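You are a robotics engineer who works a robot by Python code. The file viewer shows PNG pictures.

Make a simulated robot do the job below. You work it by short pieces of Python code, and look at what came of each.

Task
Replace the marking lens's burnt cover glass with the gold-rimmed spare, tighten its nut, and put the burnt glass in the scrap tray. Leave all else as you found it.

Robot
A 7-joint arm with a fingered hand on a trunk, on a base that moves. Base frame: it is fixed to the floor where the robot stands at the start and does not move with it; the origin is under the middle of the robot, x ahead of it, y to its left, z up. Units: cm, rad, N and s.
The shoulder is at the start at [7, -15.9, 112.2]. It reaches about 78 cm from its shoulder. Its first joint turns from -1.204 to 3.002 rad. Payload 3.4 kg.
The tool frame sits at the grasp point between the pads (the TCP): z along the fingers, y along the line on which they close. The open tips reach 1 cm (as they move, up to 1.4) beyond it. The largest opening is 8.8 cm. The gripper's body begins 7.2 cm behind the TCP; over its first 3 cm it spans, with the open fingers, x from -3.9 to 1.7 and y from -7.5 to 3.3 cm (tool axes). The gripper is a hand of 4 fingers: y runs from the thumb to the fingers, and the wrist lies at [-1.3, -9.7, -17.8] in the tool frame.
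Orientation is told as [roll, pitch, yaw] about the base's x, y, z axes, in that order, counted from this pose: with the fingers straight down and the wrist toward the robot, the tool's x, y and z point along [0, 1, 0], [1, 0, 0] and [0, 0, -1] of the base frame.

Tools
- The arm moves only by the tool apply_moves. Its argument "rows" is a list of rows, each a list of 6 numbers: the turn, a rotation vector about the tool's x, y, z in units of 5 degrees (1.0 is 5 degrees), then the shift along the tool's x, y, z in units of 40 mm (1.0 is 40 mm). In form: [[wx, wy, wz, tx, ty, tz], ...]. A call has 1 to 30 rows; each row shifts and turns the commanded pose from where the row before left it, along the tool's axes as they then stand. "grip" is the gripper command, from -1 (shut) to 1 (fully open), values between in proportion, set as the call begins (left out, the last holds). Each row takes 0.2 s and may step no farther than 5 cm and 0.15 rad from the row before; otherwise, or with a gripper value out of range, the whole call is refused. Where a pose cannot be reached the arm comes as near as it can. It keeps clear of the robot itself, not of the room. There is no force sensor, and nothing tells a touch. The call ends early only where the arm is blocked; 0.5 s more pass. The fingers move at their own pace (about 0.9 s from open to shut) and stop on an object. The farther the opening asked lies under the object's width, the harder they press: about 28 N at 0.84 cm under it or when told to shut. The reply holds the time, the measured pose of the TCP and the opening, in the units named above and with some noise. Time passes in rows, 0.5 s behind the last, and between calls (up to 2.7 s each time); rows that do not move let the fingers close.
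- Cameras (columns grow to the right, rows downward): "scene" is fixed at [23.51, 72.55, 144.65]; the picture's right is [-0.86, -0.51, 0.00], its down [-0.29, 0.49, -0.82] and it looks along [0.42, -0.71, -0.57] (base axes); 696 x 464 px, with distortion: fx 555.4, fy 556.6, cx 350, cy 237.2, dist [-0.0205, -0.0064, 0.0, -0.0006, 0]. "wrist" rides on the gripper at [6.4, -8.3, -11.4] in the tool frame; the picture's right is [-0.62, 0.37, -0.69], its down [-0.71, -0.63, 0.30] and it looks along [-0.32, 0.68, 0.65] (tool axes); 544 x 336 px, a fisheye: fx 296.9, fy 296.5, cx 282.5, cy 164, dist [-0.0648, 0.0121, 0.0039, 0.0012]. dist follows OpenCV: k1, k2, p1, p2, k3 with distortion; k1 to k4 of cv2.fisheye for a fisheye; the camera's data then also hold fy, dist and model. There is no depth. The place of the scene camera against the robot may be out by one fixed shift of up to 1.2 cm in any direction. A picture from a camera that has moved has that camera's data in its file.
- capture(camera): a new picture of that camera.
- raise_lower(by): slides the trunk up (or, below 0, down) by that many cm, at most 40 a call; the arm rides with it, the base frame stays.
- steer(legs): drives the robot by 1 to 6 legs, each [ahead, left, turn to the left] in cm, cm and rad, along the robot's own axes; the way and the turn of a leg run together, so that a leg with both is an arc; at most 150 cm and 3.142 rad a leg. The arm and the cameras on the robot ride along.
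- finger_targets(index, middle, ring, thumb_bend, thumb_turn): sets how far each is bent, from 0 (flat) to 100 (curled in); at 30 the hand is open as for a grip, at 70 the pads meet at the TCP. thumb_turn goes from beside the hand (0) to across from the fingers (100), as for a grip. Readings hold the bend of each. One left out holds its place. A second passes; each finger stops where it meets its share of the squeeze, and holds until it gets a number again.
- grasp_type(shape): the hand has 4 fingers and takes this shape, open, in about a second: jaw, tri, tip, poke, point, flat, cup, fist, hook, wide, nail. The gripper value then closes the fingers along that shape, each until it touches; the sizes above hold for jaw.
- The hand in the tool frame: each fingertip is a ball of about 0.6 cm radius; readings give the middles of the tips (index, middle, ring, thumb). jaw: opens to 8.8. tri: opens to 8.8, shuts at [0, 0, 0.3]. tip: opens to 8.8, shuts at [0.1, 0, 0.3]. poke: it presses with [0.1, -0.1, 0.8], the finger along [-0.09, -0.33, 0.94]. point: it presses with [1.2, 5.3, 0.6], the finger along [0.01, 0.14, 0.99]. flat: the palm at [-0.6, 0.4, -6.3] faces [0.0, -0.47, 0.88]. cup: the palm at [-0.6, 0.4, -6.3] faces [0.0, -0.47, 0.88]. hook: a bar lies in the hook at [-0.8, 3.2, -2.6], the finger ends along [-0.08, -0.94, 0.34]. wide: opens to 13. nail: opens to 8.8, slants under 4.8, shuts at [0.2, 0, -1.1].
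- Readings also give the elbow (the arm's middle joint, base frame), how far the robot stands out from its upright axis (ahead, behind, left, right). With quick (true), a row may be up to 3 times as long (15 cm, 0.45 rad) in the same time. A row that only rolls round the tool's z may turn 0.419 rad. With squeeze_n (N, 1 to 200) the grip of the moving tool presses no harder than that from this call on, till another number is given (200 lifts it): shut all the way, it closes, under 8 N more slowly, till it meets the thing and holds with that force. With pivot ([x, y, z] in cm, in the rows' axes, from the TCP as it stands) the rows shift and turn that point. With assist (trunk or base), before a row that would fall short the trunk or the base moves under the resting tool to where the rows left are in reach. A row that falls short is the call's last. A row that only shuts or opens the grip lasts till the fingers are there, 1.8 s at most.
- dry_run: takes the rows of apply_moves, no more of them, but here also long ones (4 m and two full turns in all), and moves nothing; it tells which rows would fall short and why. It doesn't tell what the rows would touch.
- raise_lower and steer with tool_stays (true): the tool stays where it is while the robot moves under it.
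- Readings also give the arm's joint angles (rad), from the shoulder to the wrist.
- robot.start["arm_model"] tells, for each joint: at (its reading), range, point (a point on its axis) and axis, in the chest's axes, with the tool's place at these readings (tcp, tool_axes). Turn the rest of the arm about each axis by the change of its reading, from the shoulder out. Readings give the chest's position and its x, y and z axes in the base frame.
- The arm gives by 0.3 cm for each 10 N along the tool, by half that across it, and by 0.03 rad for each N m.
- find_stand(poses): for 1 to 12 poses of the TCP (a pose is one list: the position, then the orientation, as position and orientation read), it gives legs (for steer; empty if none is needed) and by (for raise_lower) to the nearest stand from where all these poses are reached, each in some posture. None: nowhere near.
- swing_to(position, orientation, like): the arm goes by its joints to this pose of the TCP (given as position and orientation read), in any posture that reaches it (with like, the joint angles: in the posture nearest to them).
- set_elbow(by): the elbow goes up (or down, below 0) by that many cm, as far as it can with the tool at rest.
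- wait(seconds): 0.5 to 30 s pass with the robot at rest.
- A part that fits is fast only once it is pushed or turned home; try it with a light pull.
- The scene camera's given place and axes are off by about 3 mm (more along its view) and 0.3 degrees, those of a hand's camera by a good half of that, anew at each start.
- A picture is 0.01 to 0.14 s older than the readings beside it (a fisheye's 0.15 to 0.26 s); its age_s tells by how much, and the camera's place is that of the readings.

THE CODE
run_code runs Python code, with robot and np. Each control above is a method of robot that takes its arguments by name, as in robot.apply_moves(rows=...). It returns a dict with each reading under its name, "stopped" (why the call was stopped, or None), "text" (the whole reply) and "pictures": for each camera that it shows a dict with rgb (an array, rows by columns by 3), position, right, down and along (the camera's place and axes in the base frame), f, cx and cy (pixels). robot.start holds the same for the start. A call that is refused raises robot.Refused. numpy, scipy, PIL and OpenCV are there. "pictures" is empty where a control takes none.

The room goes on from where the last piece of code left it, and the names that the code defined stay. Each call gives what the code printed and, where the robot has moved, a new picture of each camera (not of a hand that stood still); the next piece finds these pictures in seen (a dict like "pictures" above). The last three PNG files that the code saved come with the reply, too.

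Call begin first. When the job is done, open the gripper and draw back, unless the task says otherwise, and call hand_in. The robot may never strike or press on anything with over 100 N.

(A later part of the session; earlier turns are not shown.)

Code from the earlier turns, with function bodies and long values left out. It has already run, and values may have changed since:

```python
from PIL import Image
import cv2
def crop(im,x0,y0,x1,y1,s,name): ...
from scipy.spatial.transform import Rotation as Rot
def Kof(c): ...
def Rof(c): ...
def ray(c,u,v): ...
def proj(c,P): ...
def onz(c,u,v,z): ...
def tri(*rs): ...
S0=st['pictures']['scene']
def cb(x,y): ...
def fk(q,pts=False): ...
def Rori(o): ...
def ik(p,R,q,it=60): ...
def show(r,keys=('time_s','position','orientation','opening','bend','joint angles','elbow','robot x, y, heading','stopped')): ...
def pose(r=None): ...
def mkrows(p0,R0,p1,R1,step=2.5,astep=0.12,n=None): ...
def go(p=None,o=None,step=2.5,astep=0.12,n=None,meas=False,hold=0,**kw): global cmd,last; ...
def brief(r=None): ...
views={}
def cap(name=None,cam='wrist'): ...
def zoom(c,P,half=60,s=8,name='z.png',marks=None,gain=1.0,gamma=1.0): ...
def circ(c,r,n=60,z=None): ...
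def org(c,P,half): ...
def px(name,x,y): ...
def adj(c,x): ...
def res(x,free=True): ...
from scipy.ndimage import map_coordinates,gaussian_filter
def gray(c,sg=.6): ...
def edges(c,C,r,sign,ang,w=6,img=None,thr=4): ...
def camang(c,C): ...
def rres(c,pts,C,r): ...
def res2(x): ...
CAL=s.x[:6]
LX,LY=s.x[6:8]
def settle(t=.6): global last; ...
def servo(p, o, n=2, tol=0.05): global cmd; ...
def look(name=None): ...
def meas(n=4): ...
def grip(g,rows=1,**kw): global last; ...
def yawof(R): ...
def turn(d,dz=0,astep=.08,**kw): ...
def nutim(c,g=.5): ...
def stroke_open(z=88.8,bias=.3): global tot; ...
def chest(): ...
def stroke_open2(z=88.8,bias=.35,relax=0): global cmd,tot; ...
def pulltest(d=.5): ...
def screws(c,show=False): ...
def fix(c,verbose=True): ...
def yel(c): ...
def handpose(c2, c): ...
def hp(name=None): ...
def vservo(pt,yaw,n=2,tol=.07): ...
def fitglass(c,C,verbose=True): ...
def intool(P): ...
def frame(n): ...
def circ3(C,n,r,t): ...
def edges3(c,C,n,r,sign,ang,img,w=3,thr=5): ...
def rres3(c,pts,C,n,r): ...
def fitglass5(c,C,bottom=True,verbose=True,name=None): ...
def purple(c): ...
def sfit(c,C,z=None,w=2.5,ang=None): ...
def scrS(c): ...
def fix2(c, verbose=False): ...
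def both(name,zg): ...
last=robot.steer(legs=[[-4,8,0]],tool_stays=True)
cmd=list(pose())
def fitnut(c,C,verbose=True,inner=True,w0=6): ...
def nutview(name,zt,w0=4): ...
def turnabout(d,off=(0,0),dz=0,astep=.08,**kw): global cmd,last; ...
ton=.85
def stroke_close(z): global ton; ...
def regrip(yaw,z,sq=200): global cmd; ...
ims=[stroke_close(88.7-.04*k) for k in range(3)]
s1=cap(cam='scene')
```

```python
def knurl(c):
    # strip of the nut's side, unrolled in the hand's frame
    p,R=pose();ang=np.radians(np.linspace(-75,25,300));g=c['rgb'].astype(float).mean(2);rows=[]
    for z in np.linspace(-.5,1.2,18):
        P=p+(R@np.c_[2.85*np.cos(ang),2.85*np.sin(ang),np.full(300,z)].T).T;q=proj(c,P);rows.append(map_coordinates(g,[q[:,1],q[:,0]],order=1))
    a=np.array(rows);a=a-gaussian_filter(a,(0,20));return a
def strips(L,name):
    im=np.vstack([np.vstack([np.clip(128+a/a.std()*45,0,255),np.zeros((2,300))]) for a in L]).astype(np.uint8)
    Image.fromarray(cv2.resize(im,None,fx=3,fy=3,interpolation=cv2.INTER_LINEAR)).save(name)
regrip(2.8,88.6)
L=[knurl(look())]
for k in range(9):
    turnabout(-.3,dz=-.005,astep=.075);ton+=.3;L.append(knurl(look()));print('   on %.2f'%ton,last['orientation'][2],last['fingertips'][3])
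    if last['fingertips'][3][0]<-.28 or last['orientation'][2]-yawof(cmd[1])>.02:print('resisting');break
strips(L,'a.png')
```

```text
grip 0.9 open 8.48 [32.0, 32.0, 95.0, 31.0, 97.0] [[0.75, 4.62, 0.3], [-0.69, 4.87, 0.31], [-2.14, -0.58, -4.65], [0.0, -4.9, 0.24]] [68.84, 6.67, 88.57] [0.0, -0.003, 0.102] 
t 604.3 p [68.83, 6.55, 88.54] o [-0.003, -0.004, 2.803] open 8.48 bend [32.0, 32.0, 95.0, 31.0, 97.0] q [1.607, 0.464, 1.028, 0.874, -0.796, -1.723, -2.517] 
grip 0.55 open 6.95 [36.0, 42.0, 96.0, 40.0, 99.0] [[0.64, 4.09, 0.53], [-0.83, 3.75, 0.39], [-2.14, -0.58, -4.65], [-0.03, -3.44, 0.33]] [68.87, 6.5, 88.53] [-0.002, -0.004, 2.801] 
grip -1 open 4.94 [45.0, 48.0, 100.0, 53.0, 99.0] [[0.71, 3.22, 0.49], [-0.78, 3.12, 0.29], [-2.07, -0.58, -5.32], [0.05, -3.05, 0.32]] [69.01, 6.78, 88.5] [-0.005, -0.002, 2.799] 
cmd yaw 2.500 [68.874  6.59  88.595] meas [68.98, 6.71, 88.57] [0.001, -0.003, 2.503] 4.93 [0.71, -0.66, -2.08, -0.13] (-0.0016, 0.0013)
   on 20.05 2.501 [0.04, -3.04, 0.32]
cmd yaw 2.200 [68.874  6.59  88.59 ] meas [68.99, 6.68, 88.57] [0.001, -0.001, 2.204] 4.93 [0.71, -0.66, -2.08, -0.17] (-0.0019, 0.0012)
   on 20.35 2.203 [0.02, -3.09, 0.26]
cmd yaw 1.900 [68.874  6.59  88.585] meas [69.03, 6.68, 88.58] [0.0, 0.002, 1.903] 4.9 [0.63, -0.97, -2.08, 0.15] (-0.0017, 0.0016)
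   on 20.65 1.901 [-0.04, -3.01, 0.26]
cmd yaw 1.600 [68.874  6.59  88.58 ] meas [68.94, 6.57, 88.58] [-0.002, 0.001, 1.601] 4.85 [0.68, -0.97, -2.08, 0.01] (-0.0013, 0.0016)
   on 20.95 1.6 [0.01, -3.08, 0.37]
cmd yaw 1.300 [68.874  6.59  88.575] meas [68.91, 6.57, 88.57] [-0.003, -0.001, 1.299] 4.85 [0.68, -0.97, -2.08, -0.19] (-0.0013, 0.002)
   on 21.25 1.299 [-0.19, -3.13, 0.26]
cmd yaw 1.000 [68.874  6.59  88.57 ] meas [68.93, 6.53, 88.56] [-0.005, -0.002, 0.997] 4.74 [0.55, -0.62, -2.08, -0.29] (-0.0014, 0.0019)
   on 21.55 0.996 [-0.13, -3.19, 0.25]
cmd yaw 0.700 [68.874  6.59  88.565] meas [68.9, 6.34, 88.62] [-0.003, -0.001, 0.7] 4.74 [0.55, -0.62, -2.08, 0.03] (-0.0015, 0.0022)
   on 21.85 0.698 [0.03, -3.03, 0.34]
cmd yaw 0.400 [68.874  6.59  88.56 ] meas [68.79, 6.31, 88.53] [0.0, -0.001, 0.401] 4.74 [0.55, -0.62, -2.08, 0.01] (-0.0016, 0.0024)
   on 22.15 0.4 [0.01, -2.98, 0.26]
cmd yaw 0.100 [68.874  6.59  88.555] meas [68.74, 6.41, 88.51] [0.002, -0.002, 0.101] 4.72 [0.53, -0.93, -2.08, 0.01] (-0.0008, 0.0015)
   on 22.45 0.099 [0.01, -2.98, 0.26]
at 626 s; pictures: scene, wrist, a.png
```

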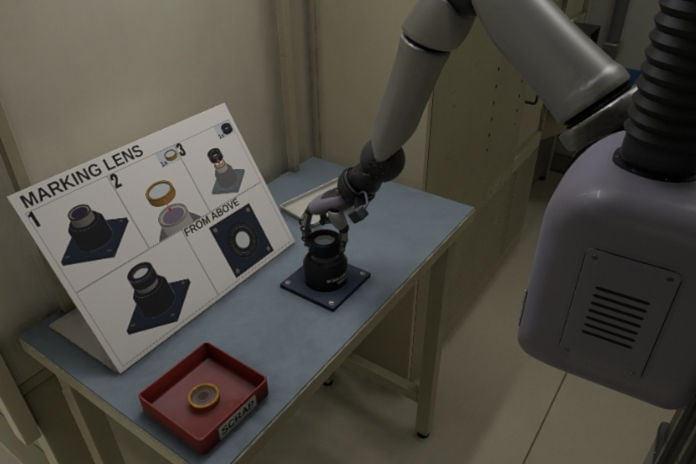

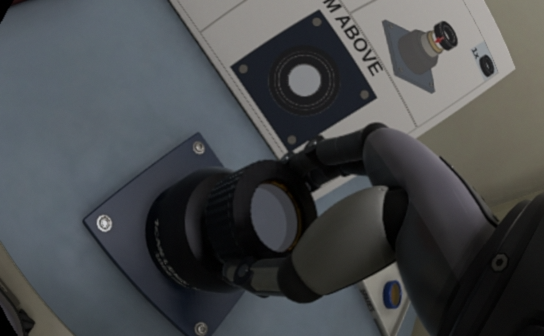

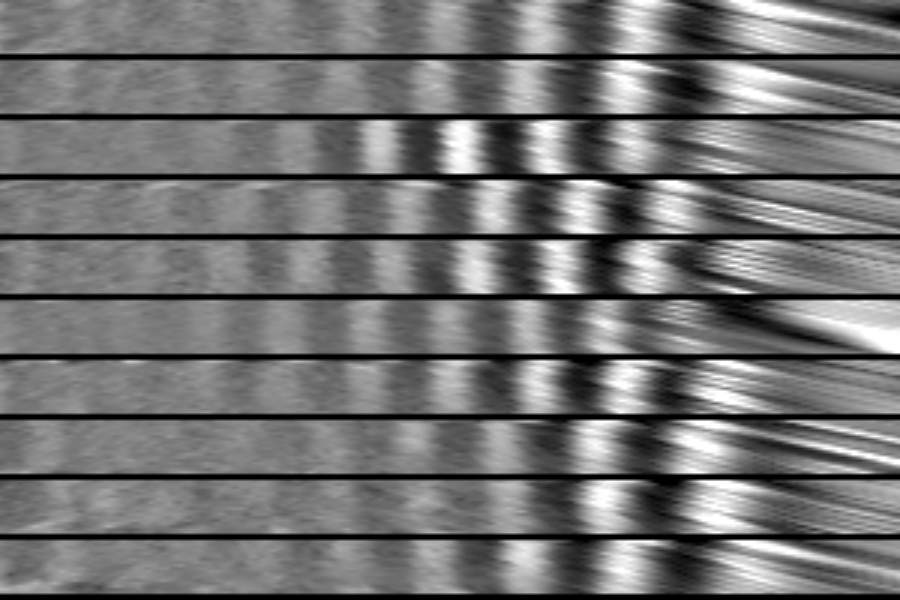

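```python
regrip(2.2,88.7)
settle(1.0);brief()
def phase(a):
    v=a[3:15,120:215].mean(0);t=np.radians(np.linspace(-75,25,300))[120:215]
    return np.angle(np.sum(v*np.hanning(95)*np.exp(-36j*t)))/36
def creep(n,d):
    L=[knurl(look())];ph=[phase(L[0])];y=[last['orientation'][2]]
    for k in range(n):
        turnabout(d,astep=.05);L.append(knurl(look()));ph.append(phase(L[-1]));y.append(last['orientation'][2])
        print('   knurl vs hand %.3f'%((np.unwrap(np.array(ph)*36)/36)[-1]-ph[0]),'hand turned %.3f'%(y[-1]-y[0]),last['fingertips'][3],last['opening'])
    strips(L,'a.png')
creep(10,-.04)
```

```text
grip 0.9 open 7.87 [33.0, 32.0, 95.0, 35.0, 97.0] [[0.71, 4.61, 0.23], [-0.68, 4.82, 0.3], [-2.08, -0.59, -4.71], [0.02, -4.91, 0.15]] [68.83, 6.51, 88.54] [0.004, 0.0, 0.101] 
t 632.1 p [68.81, 6.45, 88.63] o [0.003, 0.003, 2.204] open 7.87 bend [33.0, 32.0, 95.0, 35.0, 97.0] q [1.642, 0.663, 1.045, 1.07, -0.658, -1.431, -2.033] 
grip 0.55 open 6.68 [39.0, 39.0, 95.0, 40.0, 99.0] [[0.64, 4.02, 0.27], [-0.67, 4.09, 0.35], [-2.09, -0.62, -4.54], [-0.04, -4.08, 0.2]] [68.79, 6.46, 88.61] [0.004, 0.003, 2.207] 
grip -1 open 4.23 [47.0, 47.0, 99.0, 55.0, 100.0] [[0.7, 3.09, 0.24], [-0.76, 3.05, 0.26], [-2.03, -0.59, -5.09], [-0.05, -3.1, 0.31]] [68.82, 6.41, 88.6] [0.003, 0.002, 2.205] 
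t 636.0 p [68.84, 6.44, 88.61] o [0.003, 0.002, 2.205] open 4.23 bend [47.0, 47.0, 100.0, 55.0, 100.0] q [1.642, 0.661, 1.045, 1.07, -0.658, -1.431, -2.033] 
cmd yaw 2.160 [68.874  6.59  88.7  ] meas [68.77, 6.43, 88.59] [0.004, 0.003, 2.167] 4.17 [0.78, -0.7, -2.07, -0.19] (-0.0012, 0.0019)
   knurl vs hand 0.027 hand turned -0.037 [-0.19, -3.14, 0.28] 4.16
cmd yaw 2.120 [68.874  6.59  88.7  ] meas [68.81, 6.46, 88.6] [0.004, 0.001, 2.124] 4.17 [0.81, -0.7, -2.07, -0.09] (-0.0012, 0.0018)
   knurl vs hand -0.031 hand turned -0.081 [0.1, -3.1, 0.31] 4.17
cmd yaw 2.080 [68.874  6.59  88.7  ] meas [68.84, 6.65, 88.56] [0.004, 0.002, 2.084] 4.17 [0.7, -0.65, -2.07, 0.1] (-0.0015, 0.0018)
   knurl vs hand -0.049 hand turned -0.123 [0.12, -3.18, 0.27] 4.16
cmd yaw 2.040 [68.874  6.59  88.7  ] meas [68.81, 6.64, 88.56] [0.004, 0.002, 2.046] 4.16 [0.7, -0.74, -2.07, -0.05] (-0.0015, 0.0017)
   knurl vs hand -0.064 hand turned -0.159 [-0.05, -3.09, 0.29] 4.16
cmd yaw 2.000 [68.874  6.59  88.7  ] meas [68.81, 6.62, 88.57] [0.002, 0.001, 2.007] 4.16 [0.7, -0.74, -2.07, -0.05] (-0.0013, 0.0014)
   knurl vs hand -0.075 hand turned -0.202 [-0.05, -3.09, 0.29] 4.16
cmd yaw 1.960 [68.874  6.59  88.7  ] meas [68.8, 6.6, 88.56] [0.004, 0.003, 1.967] 4.14 [0.71, -0.74, -2.07, -0.05] (-0.0014, 0.0014)
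   knurl vs hand -0.151 hand turned -0.241 [-0.05, -3.09, 0.29] 4.14
cmd yaw 1.920 [68.874  6.59  88.7  ] meas [68.81, 6.61, 88.55] [0.004, 0.003, 1.925] 4.14 [0.71, -0.74, -2.07, -0.05] (-0.0011, 0.0016)
   knurl vs hand -0.178 hand turned -0.282 [-0.05, -3.09, 0.29] 4.14
cmd yaw 1.880 [68.874  6.59  88.7  ] meas [68.8, 6.6, 88.55] [0.002, 0.002, 1.887] 4.14 [0.71, -0.74, -2.07, -0.05] (-0.0014, 0.0014)
   knurl vs hand -0.175 hand turned -0.319 [-0.05, -3.09, 0.29] 4.14
cmd yaw 1.840 [68.874  6.59  88.7  ] meas [68.8, 6.6, 88.56] [0.001, 0.003, 1.847] 4.14 [0.71, -0.74, -2.07, -0.05] (-0.0014, 0.0016)
   knurl vs hand -0.213 hand turned -0.360 [-0.05, -3.09, 0.29] 4.14
cmd yaw 1.800 [68.874  6.59  88.7  ] meas [68.8, 6.6, 88.56] [0.002, 0.002, 1.808] 4.14 [0.71, -0.74, -2.07, -0.05] (-0.0014, 0.0016)
   knurl vs hand -0.156 hand turned -0.399 [-0.05, -3.09, 0.29] 4.14
at 649 s; pictures: scene, wrist, a.png
```

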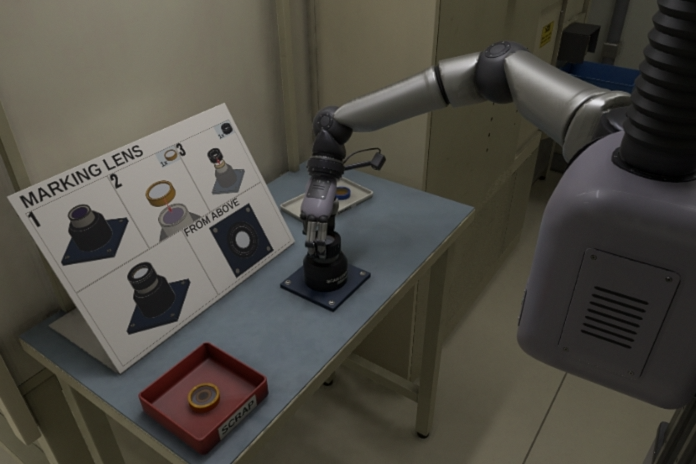

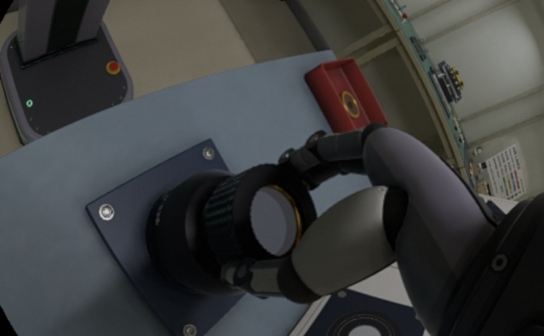

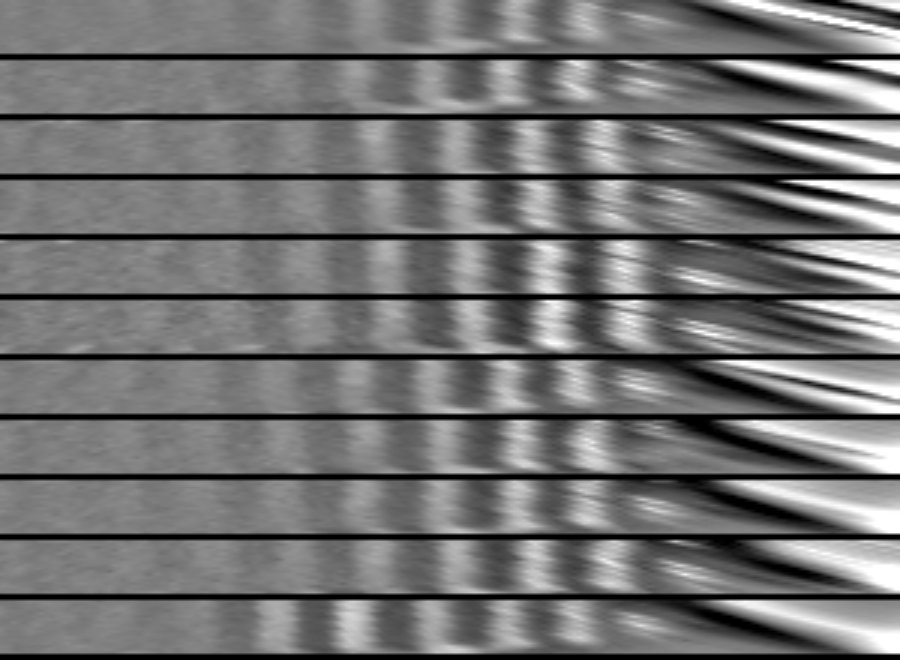

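```python
c=look();p,R=pose();ang=np.radians(np.linspace(-75,25,300))
QK=[proj(c,p+(R@np.c_[2.85*np.cos(ang),2.85*np.sin(ang),np.full(300,z)].T).T) for z in np.linspace(-.5,1.0,18)]
raws=[]
def knurl(c):
    raws.append(c['rgb']);g=c['rgb'].astype(float).mean(2)
    a=np.array([map_coordinates(g,[q[:,1],q[:,0]],order=1) for q in QK]);return a-gaussian_filter(a,(0,20))
creep(7,-.04)
Image.fromarray(np.vstack([np.hstack([cv2.resize((255*(r[160:260,190:270]/255.)**.5).astype(np.uint8),None,fx=5,fy=5,interpolation=cv2.INTER_CUBIC) for r in raws[i:i+4]]) for i in (0,4)])).save('b.png')
```

```text
cmd yaw 1.760 [68.874  6.59  88.7  ] meas [68.87, 6.61, 88.57] [0.0, 0.002, 1.765] 4.14 [0.79, -0.74, -2.07, 0.12] (-0.0015, 0.0015)
   knurl vs hand -0.022 hand turned -0.041 [0.08, -3.13, 0.23] 4.09
cmd yaw 1.720 [68.874  6.59  88.7  ] meas [68.82, 6.6, 88.55] [-0.001, 0.001, 1.728] 4.08 [0.79, -0.74, -2.07, 0.01] (-0.0013, 0.0018)
   knurl vs hand 0.018 hand turned -0.081 [0.01, -3.11, 0.24] 4.08
cmd yaw 1.680 [68.874  6.59  88.7  ] meas [68.93, 6.6, 88.49] [0.0, -0.001, 1.688] 4.08 [0.71, -0.74, -2.07, 0.01] (-0.0017, 0.0016)
   knurl vs hand 0.031 hand turned -0.123 [0.01, -3.11, 0.24] 4.08
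cmd yaw 1.640 [68.874  6.59  88.7  ] meas [68.96, 6.61, 88.48] [0.002, 0.0, 1.643] 4.09 [0.69, -0.74, -2.07, 0.01] (-0.0011, 0.0019)
   knurl vs hand 0.012 hand turned -0.165 [0.01, -3.11, 0.24] 4.09
cmd yaw 1.600 [68.874  6.59  88.7  ] meas [68.94, 6.6, 88.48] [0.0, 0.001, 1.609] 4.14 [0.69, -0.74, -2.07, 0.01] (-0.0012, 0.0018)
   knurl vs hand 0.017 hand turned -0.201 [0.01, -3.11, 0.24] 4.14
cmd yaw 1.560 [68.874  6.59  88.7  ] meas [68.93, 6.6, 88.47] [-0.001, -0.001, 1.564] 4.12 [0.68, -0.74, -2.07, 0.01] (-0.0013, 0.0017)
   knurl vs hand 0.033 hand turned -0.244 [0.01, -3.11, 0.24] 4.12
cmd yaw 1.520 [68.874  6.59  88.7  ] meas [68.93, 6.6, 88.48] [-0.001, -0.001, 1.52] 4.12 [0.68, -0.74, -2.07, 0.01] (-0.0015, 0.0018)
   knurl vs hand 0.033 hand turned -0.288 [0.01, -3.11, 0.24] 4.12
at 659 s; pictures: scene, wrist, a.png, b.png
```

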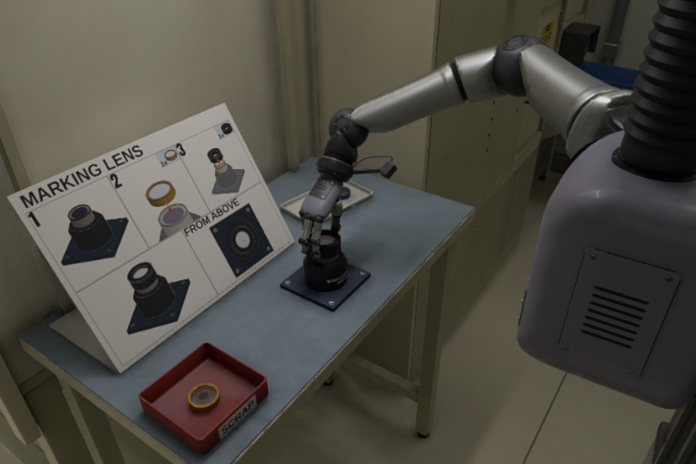

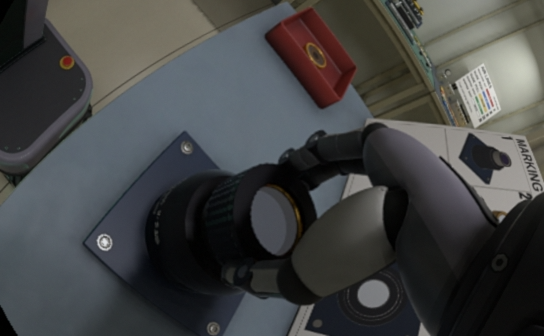

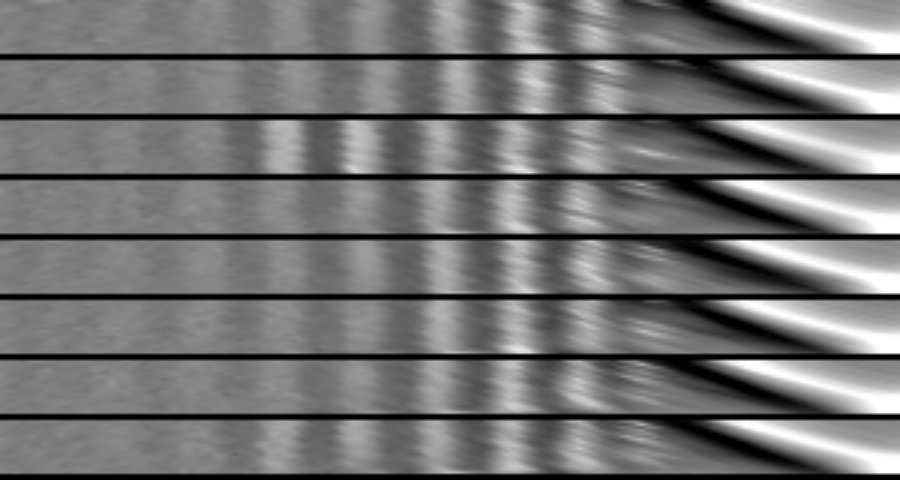

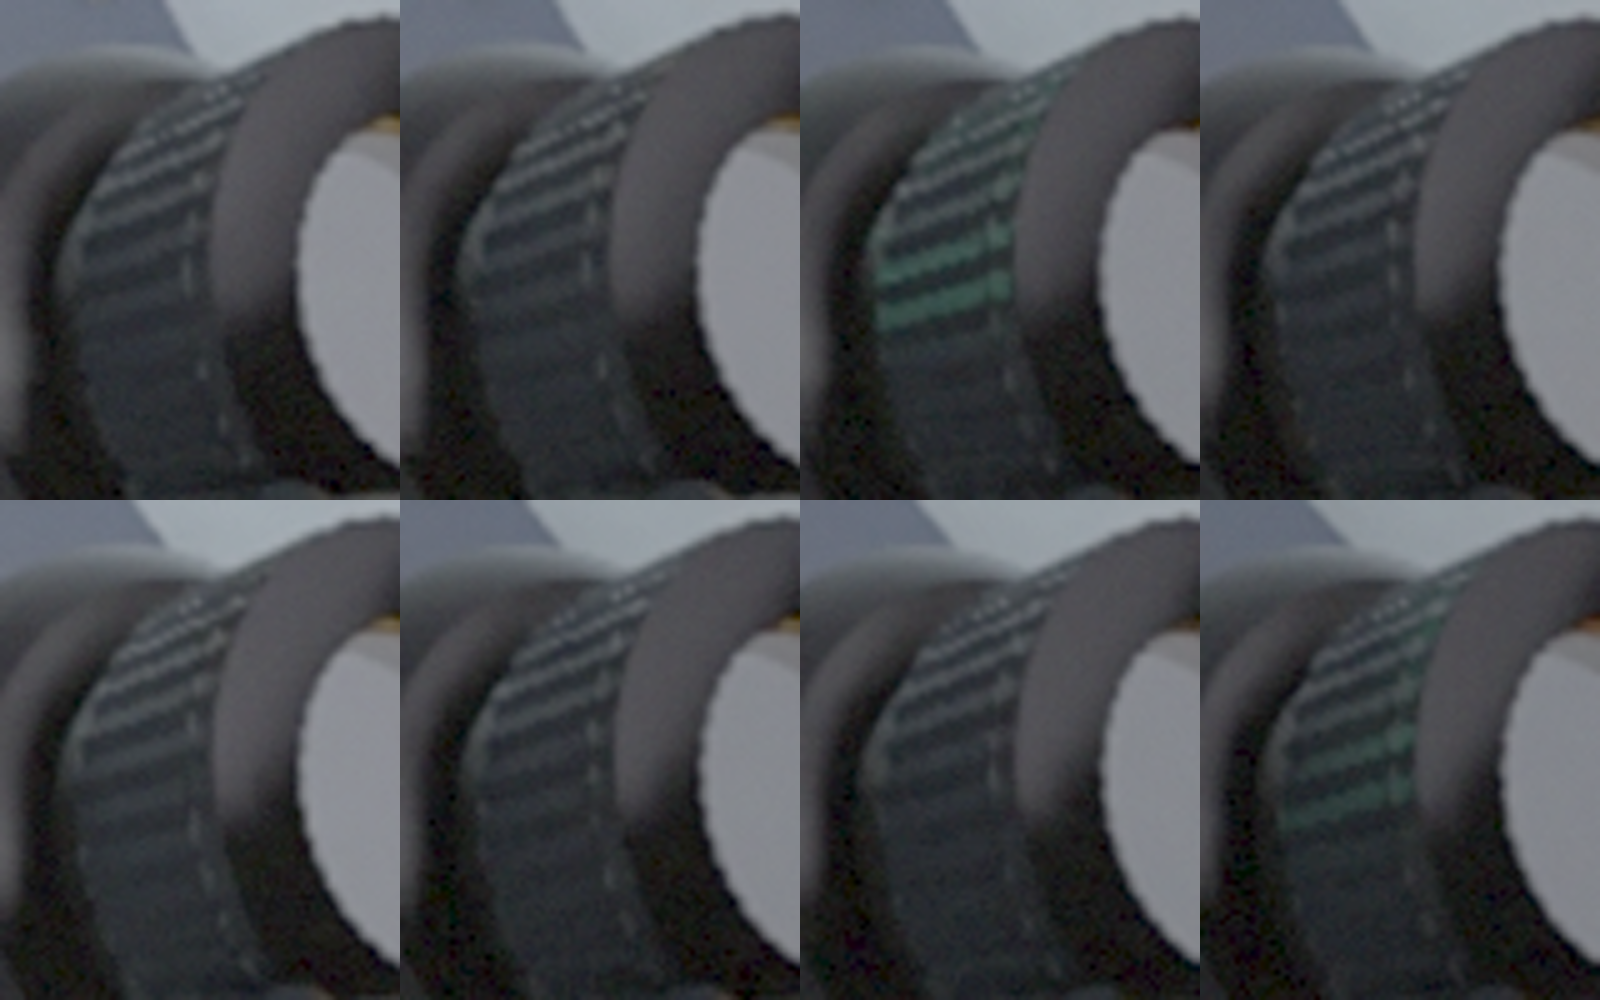

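```python
ton+=.68
def creep(n,d):
    global ton
    L=[knurl(look())];ph=[phase(L[0])];y=[last['orientation'][2]]
    for k in range(n):
        n0=int(np.ceil(abs(d)/.05));R=Rot.from_rotvec([0,0,d]).as_matrix()@cmd[1];go(None,R,n=n0);f1=[f[0] for f in last['fingertips']]
        L.append(knurl(look()));ph.append(phase(L[-1]));y.append(last['orientation'][2]);ton-=d
        print('on %.2f knurl vs hand %.3f'%(ton,(np.unwrap(np.array(ph)*36)/36)[-1]-ph[0]),'turned %.3f lag %.3f'%(y[-1]-y[0],y[-1]-yawof(cmd[1])),f1,[f[0] for f in last['fingertips']],last['opening'],last['stopped'] or '')
        if last['stopped'] or y[-1]-yawof(cmd[1])>.03:break
    strips(L,'a.png')
creep(14,-.1)
```

```text
on 23.23 knurl vs hand 0.000 turned -0.095 lag 0.003 [0.7, -0.74, -2.07, 0.01] [0.7, -0.74, -2.07, 0.01] 4.12 
on 23.33 knurl vs hand 0.005 turned -0.191 lag 0.007 [0.7, -0.74, -2.07, 0.01] [0.7, -0.74, -2.07, 0.01] 4.12 
on 23.43 knurl vs hand -0.043 turned -0.291 lag 0.007 [0.79, -0.76, -2.07, 0.01] [0.6, -0.76, -2.07, 0.06] 4.2 
on 23.53 knurl vs hand -0.005 turned -0.394 lag 0.004 [0.6, -0.76, -2.07, -0.03] [0.6, -0.76, -2.07, -0.03] 4.15 
on 23.63 knurl vs hand 0.010 turned -0.495 lag 0.003 [0.6, -0.76, -2.07, -0.03] [0.6, -0.72, -2.07, -0.03] 4.15 
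on 23.73 knurl vs hand 0.046 turned -0.589 lag 0.009 [0.64, -0.72, -2.07, -0.13] [0.64, -0.72, -2.07, -0.13] 4.15 
on 23.83 knurl vs hand 0.030 turned -0.693 lag 0.005 [0.76, -0.72, -2.07, -0.13] [0.76, -0.72, -2.07, 0.04] 4.14 
on 23.93 knurl vs hand -0.022 turned -0.791 lag 0.007 [0.69, -0.68, -2.07, 0.04] [0.69, -0.68, -2.07, 0.04] 4.14 
on 24.03 knurl vs hand -0.011 turned -0.893 lag 0.005 [0.69, -0.83, -2.07, 0.04] [0.69, -0.83, -2.07, 0.04] 4.08 
on 24.13 knurl vs hand -0.020 turned -0.995 lag 0.003 [0.69, -0.83, -2.07, 0.04] [0.69, -0.83, -2.07, 0.04] 4.08 
on 24.23 knurl vs hand -0.006 turned -1.091 lag 0.007 [0.69, -0.83, -2.07, 0.04] [0.69, -0.83, -2.07, 0.04] 4.08 
on 24.33 knurl vs hand -0.005 turned -1.194 lag 0.004 [0.69, -0.83, -2.07, 0.04] [0.69, -0.83, -2.07, 0.04] 4.08 
on 24.43 knurl vs hand -0.030 turned -1.293 lag 0.005 [0.69, -0.83, -2.07, 0.04] [0.69, -0.83, -2.07, 0.04] 4.08 
on 24.53 knurl vs hand -0.015 turned -1.388 lag 0.010 [0.69, -0.83, -2.07, 0.04] [0.69, -0.83, -2.07, 0.04] 4.08
at 680 s; pictures: scene, wrist, a.png
```

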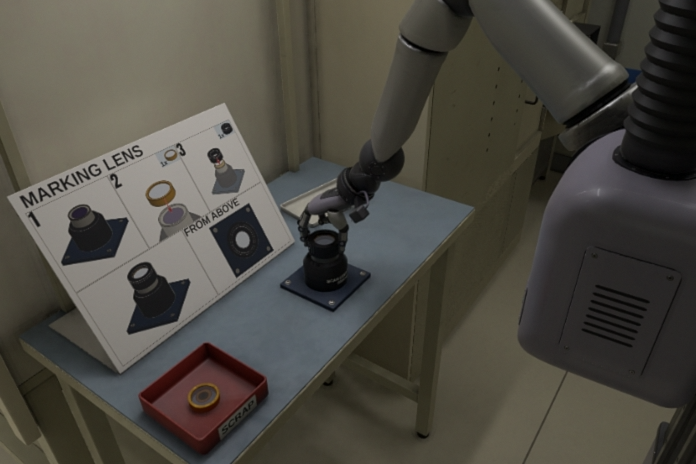

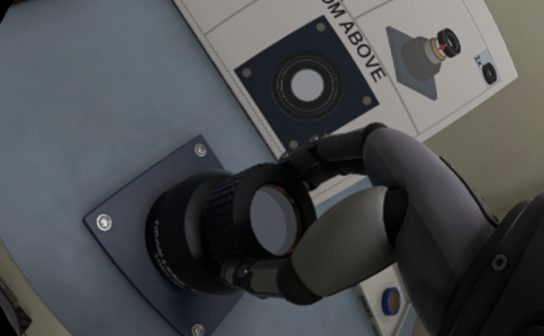

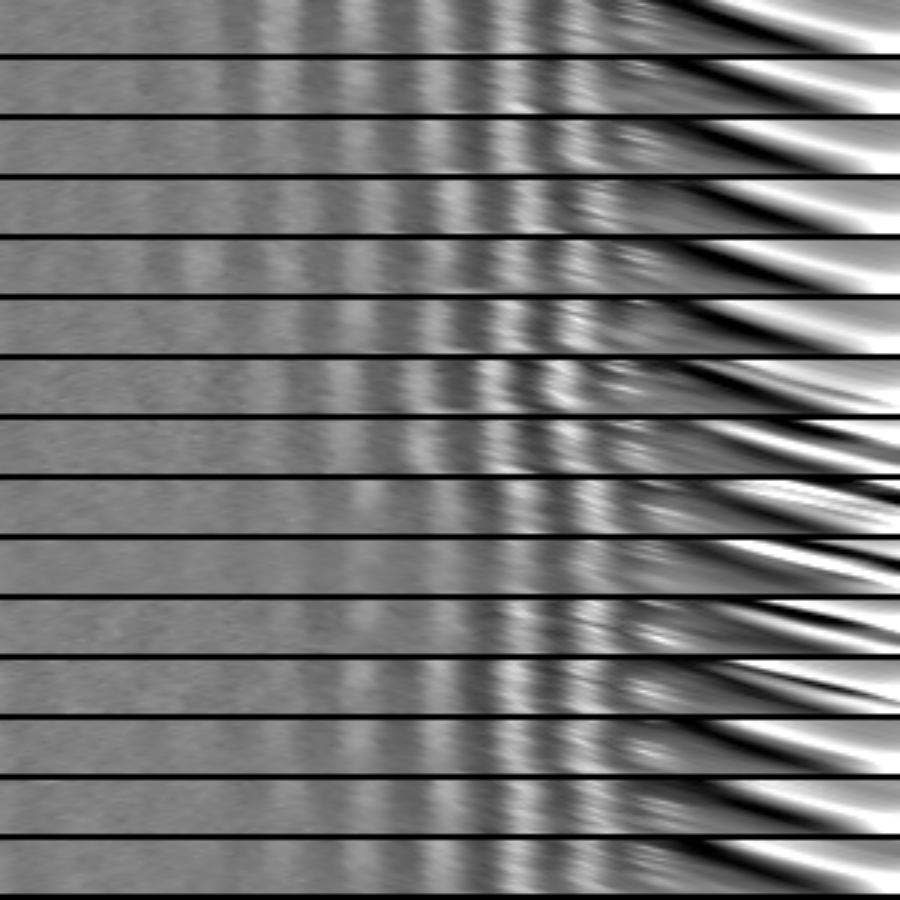

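```python
regrip(2.3,88.7)
settle(1.0);brief()
creep(14,-.07)
```

```text
grip 0.9 open 7.95 [33.0, 32.0, 95.0, 36.0, 97.0] [[0.66, 4.68, 0.38], [-0.85, 4.81, 0.3], [-2.09, -0.57, -4.69], [0.01, -4.77, 0.17]] [68.78, 6.64, 88.65] [-0.001, -0.001, 0.13] 
t 687.0 p [68.84, 6.69, 88.65] o [0.002, 0.002, 2.295] open 7.95 bend [33.0, 32.0, 95.0, 36.0, 97.0] q [1.627, 0.637, 1.072, 1.038, -0.689, -1.491, -2.094] 
grip 0.55 open 7.11 [36.0, 40.0, 95.0, 40.0, 98.0] [[0.65, 3.95, 0.47], [-0.66, 3.99, 0.29], [-2.15, -0.55, -4.63], [0.08, -3.98, 0.32]] [68.86, 6.68, 88.65] [0.002, 0.002, 2.295] 
grip -1 open 4.98 [43.0, 47.0, 99.0, 55.0, 99.0] [[0.71, 3.28, 0.55], [-0.77, 3.1, 0.34], [-2.09, -0.64, -5.22], [0.14, -3.08, 0.24]] [69.11, 6.63, 88.61] [0.0, 0.005, 2.292] 
t 691.1 p [69.12, 6.62, 88.6] o [0.0, 0.004, 2.292] open 4.93 bend [43.0, 47.0, 100.0, 55.0, 99.0] q [1.628, 0.637, 1.072, 1.035, -0.691, -1.489, -2.096] 
on 24.60 knurl vs hand -0.075 turned -0.062 lag 0.000 [0.71, -0.81, -2.1, -0.24] [0.71, -0.81, -2.1, -0.24] 4.88 
on 24.67 knurl vs hand -0.100 turned -0.133 lag -0.001 [0.71, -0.78, -2.1, -0.05] [0.71, -0.78, -2.1, -0.05] 4.9 
on 24.74 knurl vs hand -0.131 turned -0.202 lag 0.000 [0.68, -0.78, -2.1, -0.05] [0.68, -0.78, -2.1, 0.04] 4.75 
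on 24.81 knurl vs hand -0.122 turned -0.274 lag -0.002 [0.68, -0.78, -2.1, 0.04] [0.68, -0.78, -2.1, 0.04] 4.75 
on 24.88 knurl vs hand -0.101 turned -0.342 lag 0.000 [0.68, -0.78, -2.1, -0.11] [0.68, -0.78, -2.1, -0.11] 4.75 
on 24.95 knurl vs hand -0.085 turned -0.410 lag 0.002 [0.68, -0.78, -2.1, -0.11] [0.68, -0.78, -2.1, -0.11] 4.74 
on 25.02 knurl vs hand -0.084 turned -0.482 lag 0.000 [0.68, -0.7, -2.1, -0.21] [0.68, -0.7, -2.1, -0.09] 4.69 
on 25.09 knurl vs hand -0.068 turned -0.547 lag 0.005 [0.68, -0.7, -2.1, -0.12] [0.68, -0.7, -2.1, -0.12] 4.69 
on 25.16 knurl vs hand -0.097 turned -0.613 lag 0.009 [0.68, -0.7, -2.1, 0.0] [0.68, -0.7, -2.1, 0.0] 4.69 
on 25.23 knurl vs hand -0.093 turned -0.684 lag 0.008 [0.68, -0.7, -2.1, -0.11] [0.68, -0.7, -2.1, 0.03] 4.7 
on 25.30 knurl vs hand -0.092 turned -0.753 lag 0.009 [0.68, -0.71, -2.1, -0.1] [0.68, -0.71, -2.1, -0.1] 4.68 
on 25.37 knurl vs hand -0.113 turned -0.827 lag 0.005 [0.68, -0.71, -2.1, 0.01] [0.68, -0.71, -2.1, 0.01] 4.71 
on 25.44 knurl vs hand -0.028 turned -0.891 lag 0.011 [0.68, -0.71, -2.1, -0.16] [0.68, -0.89, -2.1, -0.16] 4.69 
on 25.51 knurl vs hand 0.002 turned -0.958 lag 0.014 [0.66, -0.97, -2.1, -0.32] [0.66, -0.9, -2.1, -0.15] 4.68
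at 711 s; pictures: scene, wrist, a.png
```

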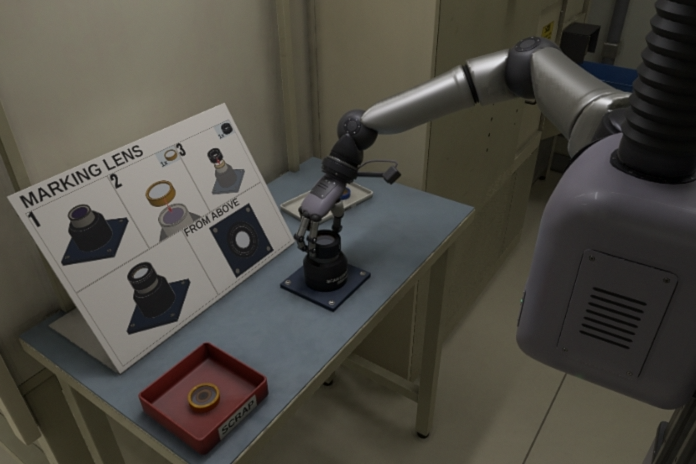

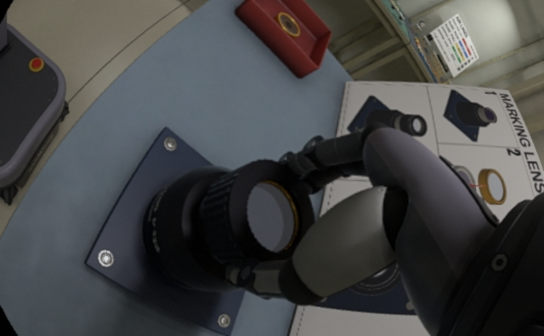

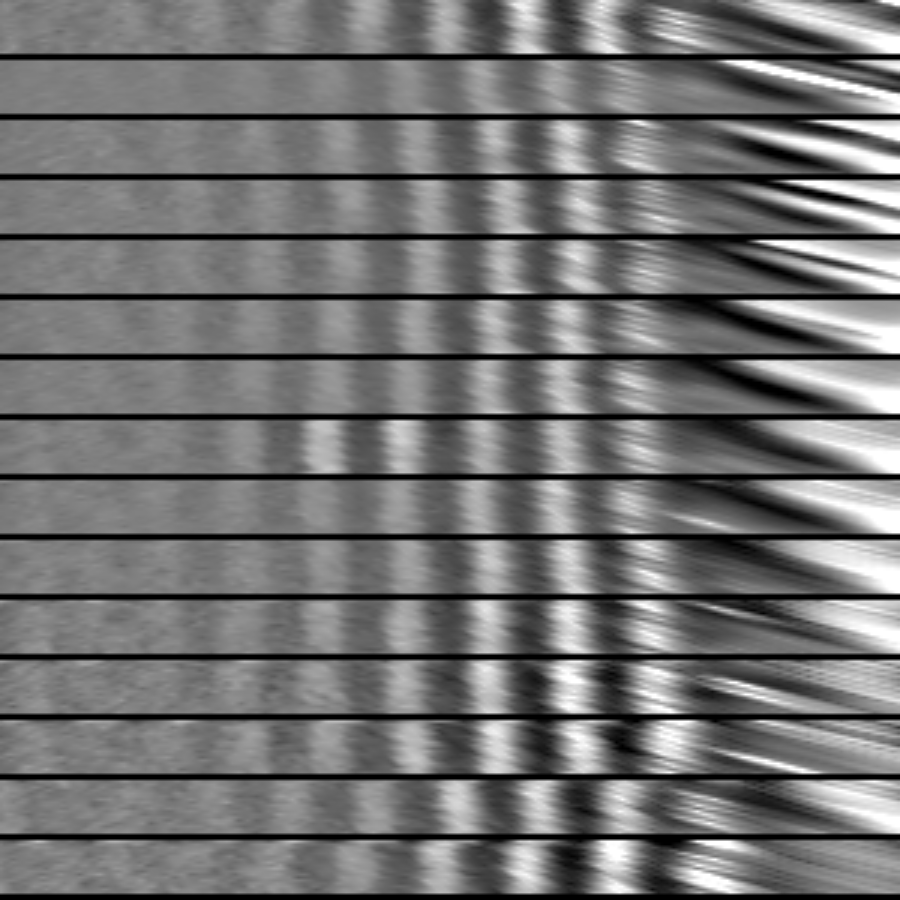

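```python
def goodgrip(yaw,z):
    for k in range(3):
        regrip(yaw,z+.1*k);settle(.8)
        if last['opening']<4.45:break
    brief()
goodgrip(2.0,88.9)
creep(10,-.05)
```

```text
grip 0.9 open 8.33 [33.0, 32.0, 95.0, 15.0, 99.0] [[0.73, 4.71, 0.27], [-0.76, 4.82, 0.28], [-2.07, -0.61, -4.66], [0.01, -4.92, 0.15]] [68.85, 6.86, 88.71] [-0.003, -0.001, 1.319] 
t 715.6 p [68.91, 6.74, 88.85] o [0.0, -0.002, 2.001] open 7.99 bend [33.0, 32.0, 95.0, 35.0, 98.0] q [1.648, 0.747, 1.086, 1.171, -0.667, -1.312, -1.852] 
grip 0.55 open 7.05 [39.0, 39.0, 95.0, 38.0, 99.0] [[0.74, 3.94, 0.37], [-0.74, 3.97, 0.26], [-2.08, -0.61, -4.62], [0.0, -3.94, 0.3]] [68.98, 6.74, 88.67] [0.0, -0.002, 2.001] 
grip -1 open 4.3 [49.0, 50.0, 99.0, 49.0, 100.0] [[0.66, 2.9, 0.25], [-0.77, 2.73, 0.36], [-2.06, -0.58, -5.08], [-0.04, -3.33, 0.3]] [69.0, 6.75, 88.66] [0.0, -0.002, 2.001] 
t 719.7 p [69.0, 6.74, 88.66] o [0.0, -0.002, 2.001] open 4.2 bend [49.0, 50.0, 100.0, 50.0, 100.0] q [1.648, 0.745, 1.086, 1.169, -0.667, -1.312, -1.85] 
on 25.56 knurl vs hand 0.080 turned -0.041 lag 0.010 [0.66, -0.77, -2.08, -0.19] [0.88, -0.77, -2.08, -0.19] 4.13 
on 25.61 knurl vs hand 0.143 turned -0.086 lag 0.015 [0.88, -0.68, -2.09, -0.2] [0.88, -0.68, -2.09, -0.21] 3.95 
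on 25.66 knurl vs hand 0.173 turned -0.129 lag 0.022 [0.62, -0.68, -2.09, -0.28] [0.62, -0.68, -2.09, -0.28] 3.92 
on 25.71 knurl vs hand 0.170 turned -0.171 lag 0.030 [0.62, -0.67, -2.09, -0.28] [0.62, -0.67, -2.09, -0.28] 3.86
at 726 s; pictures: scene, wrist, a.png
```

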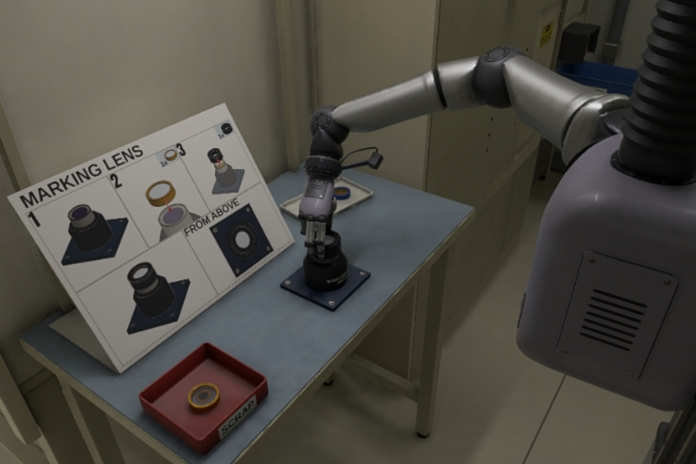

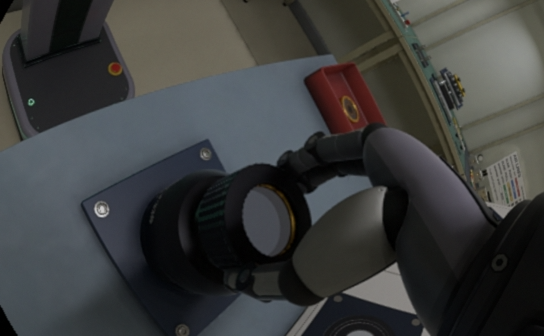

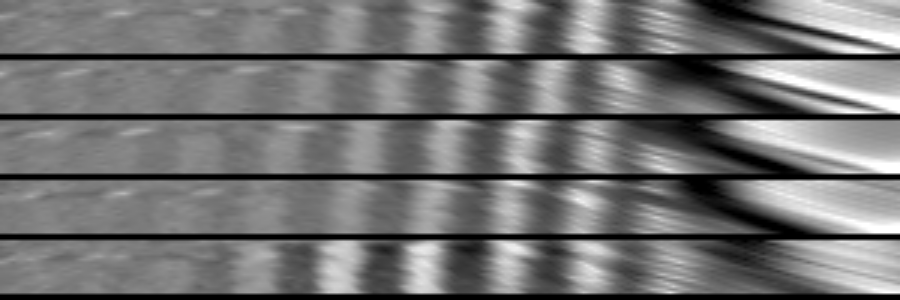

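```python
raws=[];L=[knurl(look())];ph=[phase(L[0])];y=[last['orientation'][2]];print(y[0]-yawof(cmd[1]))
for k in range(5):
    R=Rot.from_rotvec([0,0,-.04]).as_matrix()@cmd[1];go(None,R,n=1)
    L.append(knurl(look()));ph.append(phase(L[-1]));y.append(last['orientation'][2])
    print('knurl vs hand %.3f'%((np.unwrap(np.array(ph)*36)/36)[-1]-ph[0]),'turned %.3f lag %.3f'%(y[-1]-y[0],y[-1]-yawof(cmd[1])),last['fingertips'],last['opening'],last['position'],last['stopped'] or '')
    if last['stopped'] or y[-1]-yawof(cmd[1])>.05:break
strips(L,'a.png')
Image.fromarray(np.hstack([cv2.resize((255*(r[150:290,190:310]/255.)**.5).astype(np.uint8),None,fx=2.5,fy=2.5,interpolation=cv2.INTER_CUBIC) for r in raws])).save('b.png')
```

```text
0.03000000000000025
knurl vs hand 0.046 turned -0.034 lag 0.036 [[0.62, 2.79, 0.37], [-0.67, 2.73, 0.28], [-2.09, -0.35, -5.46], [-0.31, -3.24, 0.26]] 3.85 [69.12, 6.82, 88.72] 
knurl vs hand 0.109 turned -0.074 lag 0.036 [[0.87, 2.77, 0.3], [-0.67, 2.73, 0.28], [-2.09, -0.35, -5.46], [-0.46, -3.24, 0.22]] 3.86 [69.1, 6.8, 88.72] 
knurl vs hand 0.172 turned -0.113 lag 0.037 [[0.87, 2.77, 0.3], [-0.73, 2.73, 0.27], [-2.09, -0.35, -5.46], [-0.48, -3.21, 0.22]] 3.84 [69.08, 6.79, 88.72] 
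knurl vs hand 0.242 turned -0.147 lag 0.043 [[0.87, 2.77, 0.3], [-0.86, 2.7, 0.32], [-2.09, -0.35, -5.46], [-0.59, -3.3, 0.2]] 3.83 [69.04, 6.79, 88.71] 
knurl vs hand 0.301 turned -0.189 lag 0.041 [[0.87, 2.77, 0.3], [-0.86, 2.7, 0.32], [-2.09, -0.35, -5.46], [-0.84, -3.33, 0.22]] 3.79 [69.14, 6.81, 88.72]
at 732 s; pictures: scene, wrist, a.png, b.png
```

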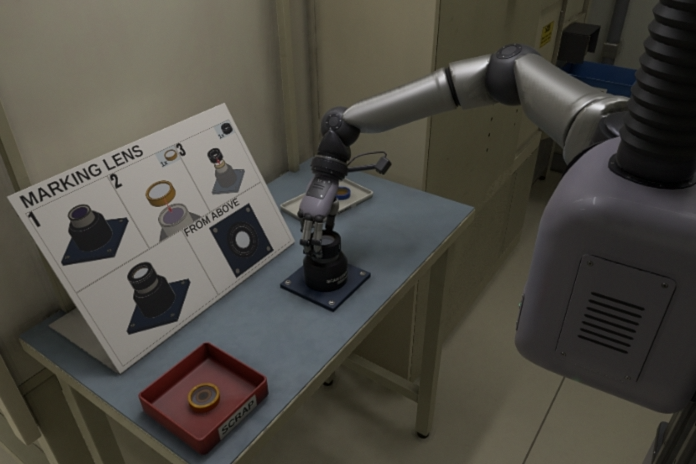

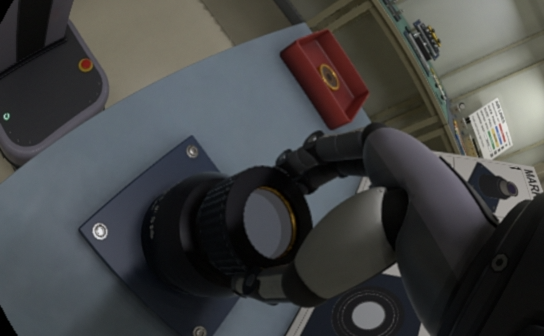

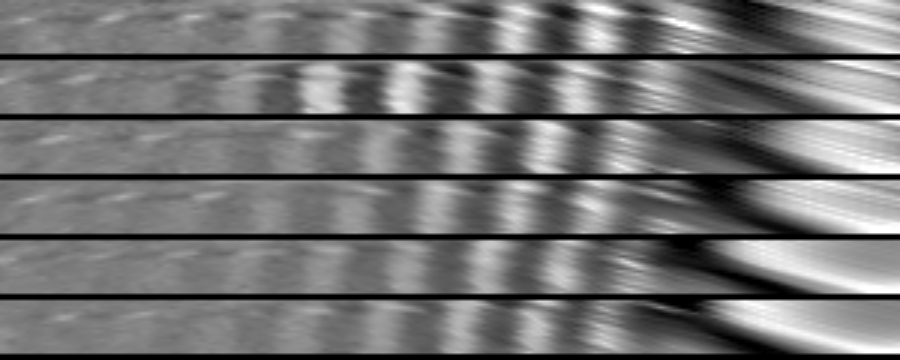

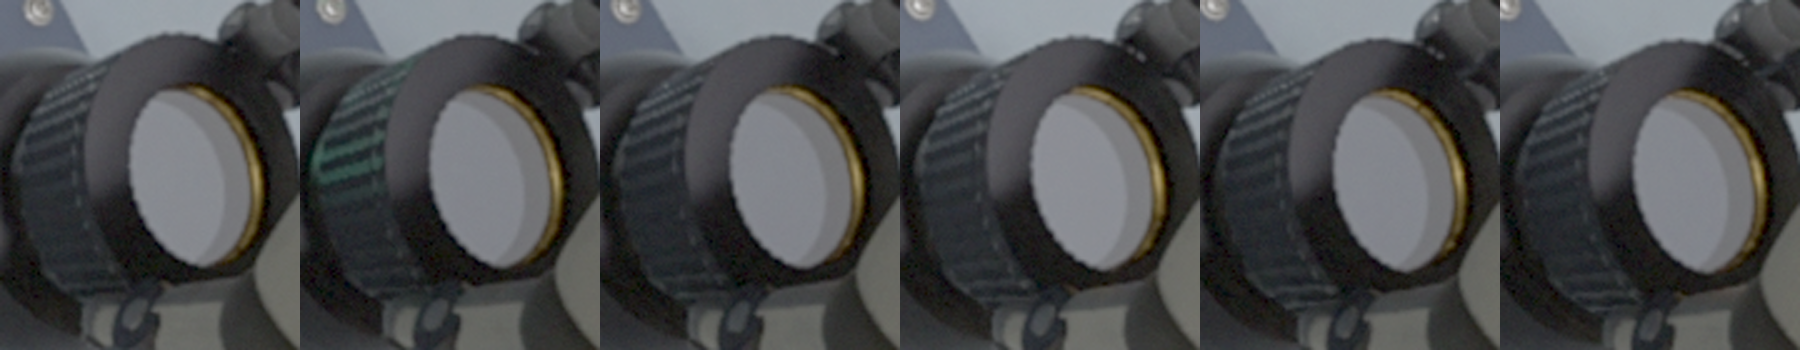

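```python
grip(1.0,rows=5)
cmd=list(pose());go([LX,LY,96],1.5,step=1.2)
c=fix(look(),False);C=fitnut(c,[LX,LY,89.5],w0=4);c0=fix(adj(views['n3'],CAL),False);C0=fitnut(c0,[LX,LY,89.5],w0=4)
s1=cap(cam='scene')
top=np.hstack([zoom(k,[LX,LY,88],60,5,None,gamma=.6) for k in (c0,c)])
go([58,-8,108],0.5,step=2.5);brief()
s1=cap(cam='scene')
Image.fromarray(np.vstack([top,np.hstack([zoom(s,[LX,LY,88],30,10,None,gamma=.5) for s in (S0,s1)])])).save('a.png')
d=np.abs(gaussian_filter(s1['rgb'].astype(float),(1,1,0))/s1['rgb'][330:380,20:110].mean()-gaussian_filter(S0['rgb'].astype(float),(1,1,0))/S0['rgb'][330:380,20:110].mean()).max(2)
Image.fromarray(np.hstack([s1['rgb'][90:464,0:480],np.repeat(np.clip(d*400,0,255).astype(np.uint8)[90:464,0:480,None],3,2)])).resize((1920,748),Image.BICUBIC).save('b.png')
```

```text
grip 1.0 open 7.94 [31.0, 30.0, 95.0, 37.0, 98.0] [[0.69, 4.81, 0.33], [-0.82, 4.92, 0.24], [-2.14, -0.59, -4.57], [-0.08, -5.03, 0.09]] [68.96, 6.79, 88.86] [0.0, 0.0, 1.607] 
nut [68.873  6.575 89.639] 40 30 4 mad 0.002
nut [68.843  6.567 89.695] 37 30 1 mad 0.004
t 746.1 p [58.01, -8.0, 107.99] o [-0.001, 0.007, 0.492] open 7.94 bend [31.0, 30.0, 95.0, 37.0, 97.0] q [2.515, 1.796, 1.038, 2.07, -1.452, -1.374, -0.147]
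at 746 s; pictures: scene, wrist, a.png, b.png
```

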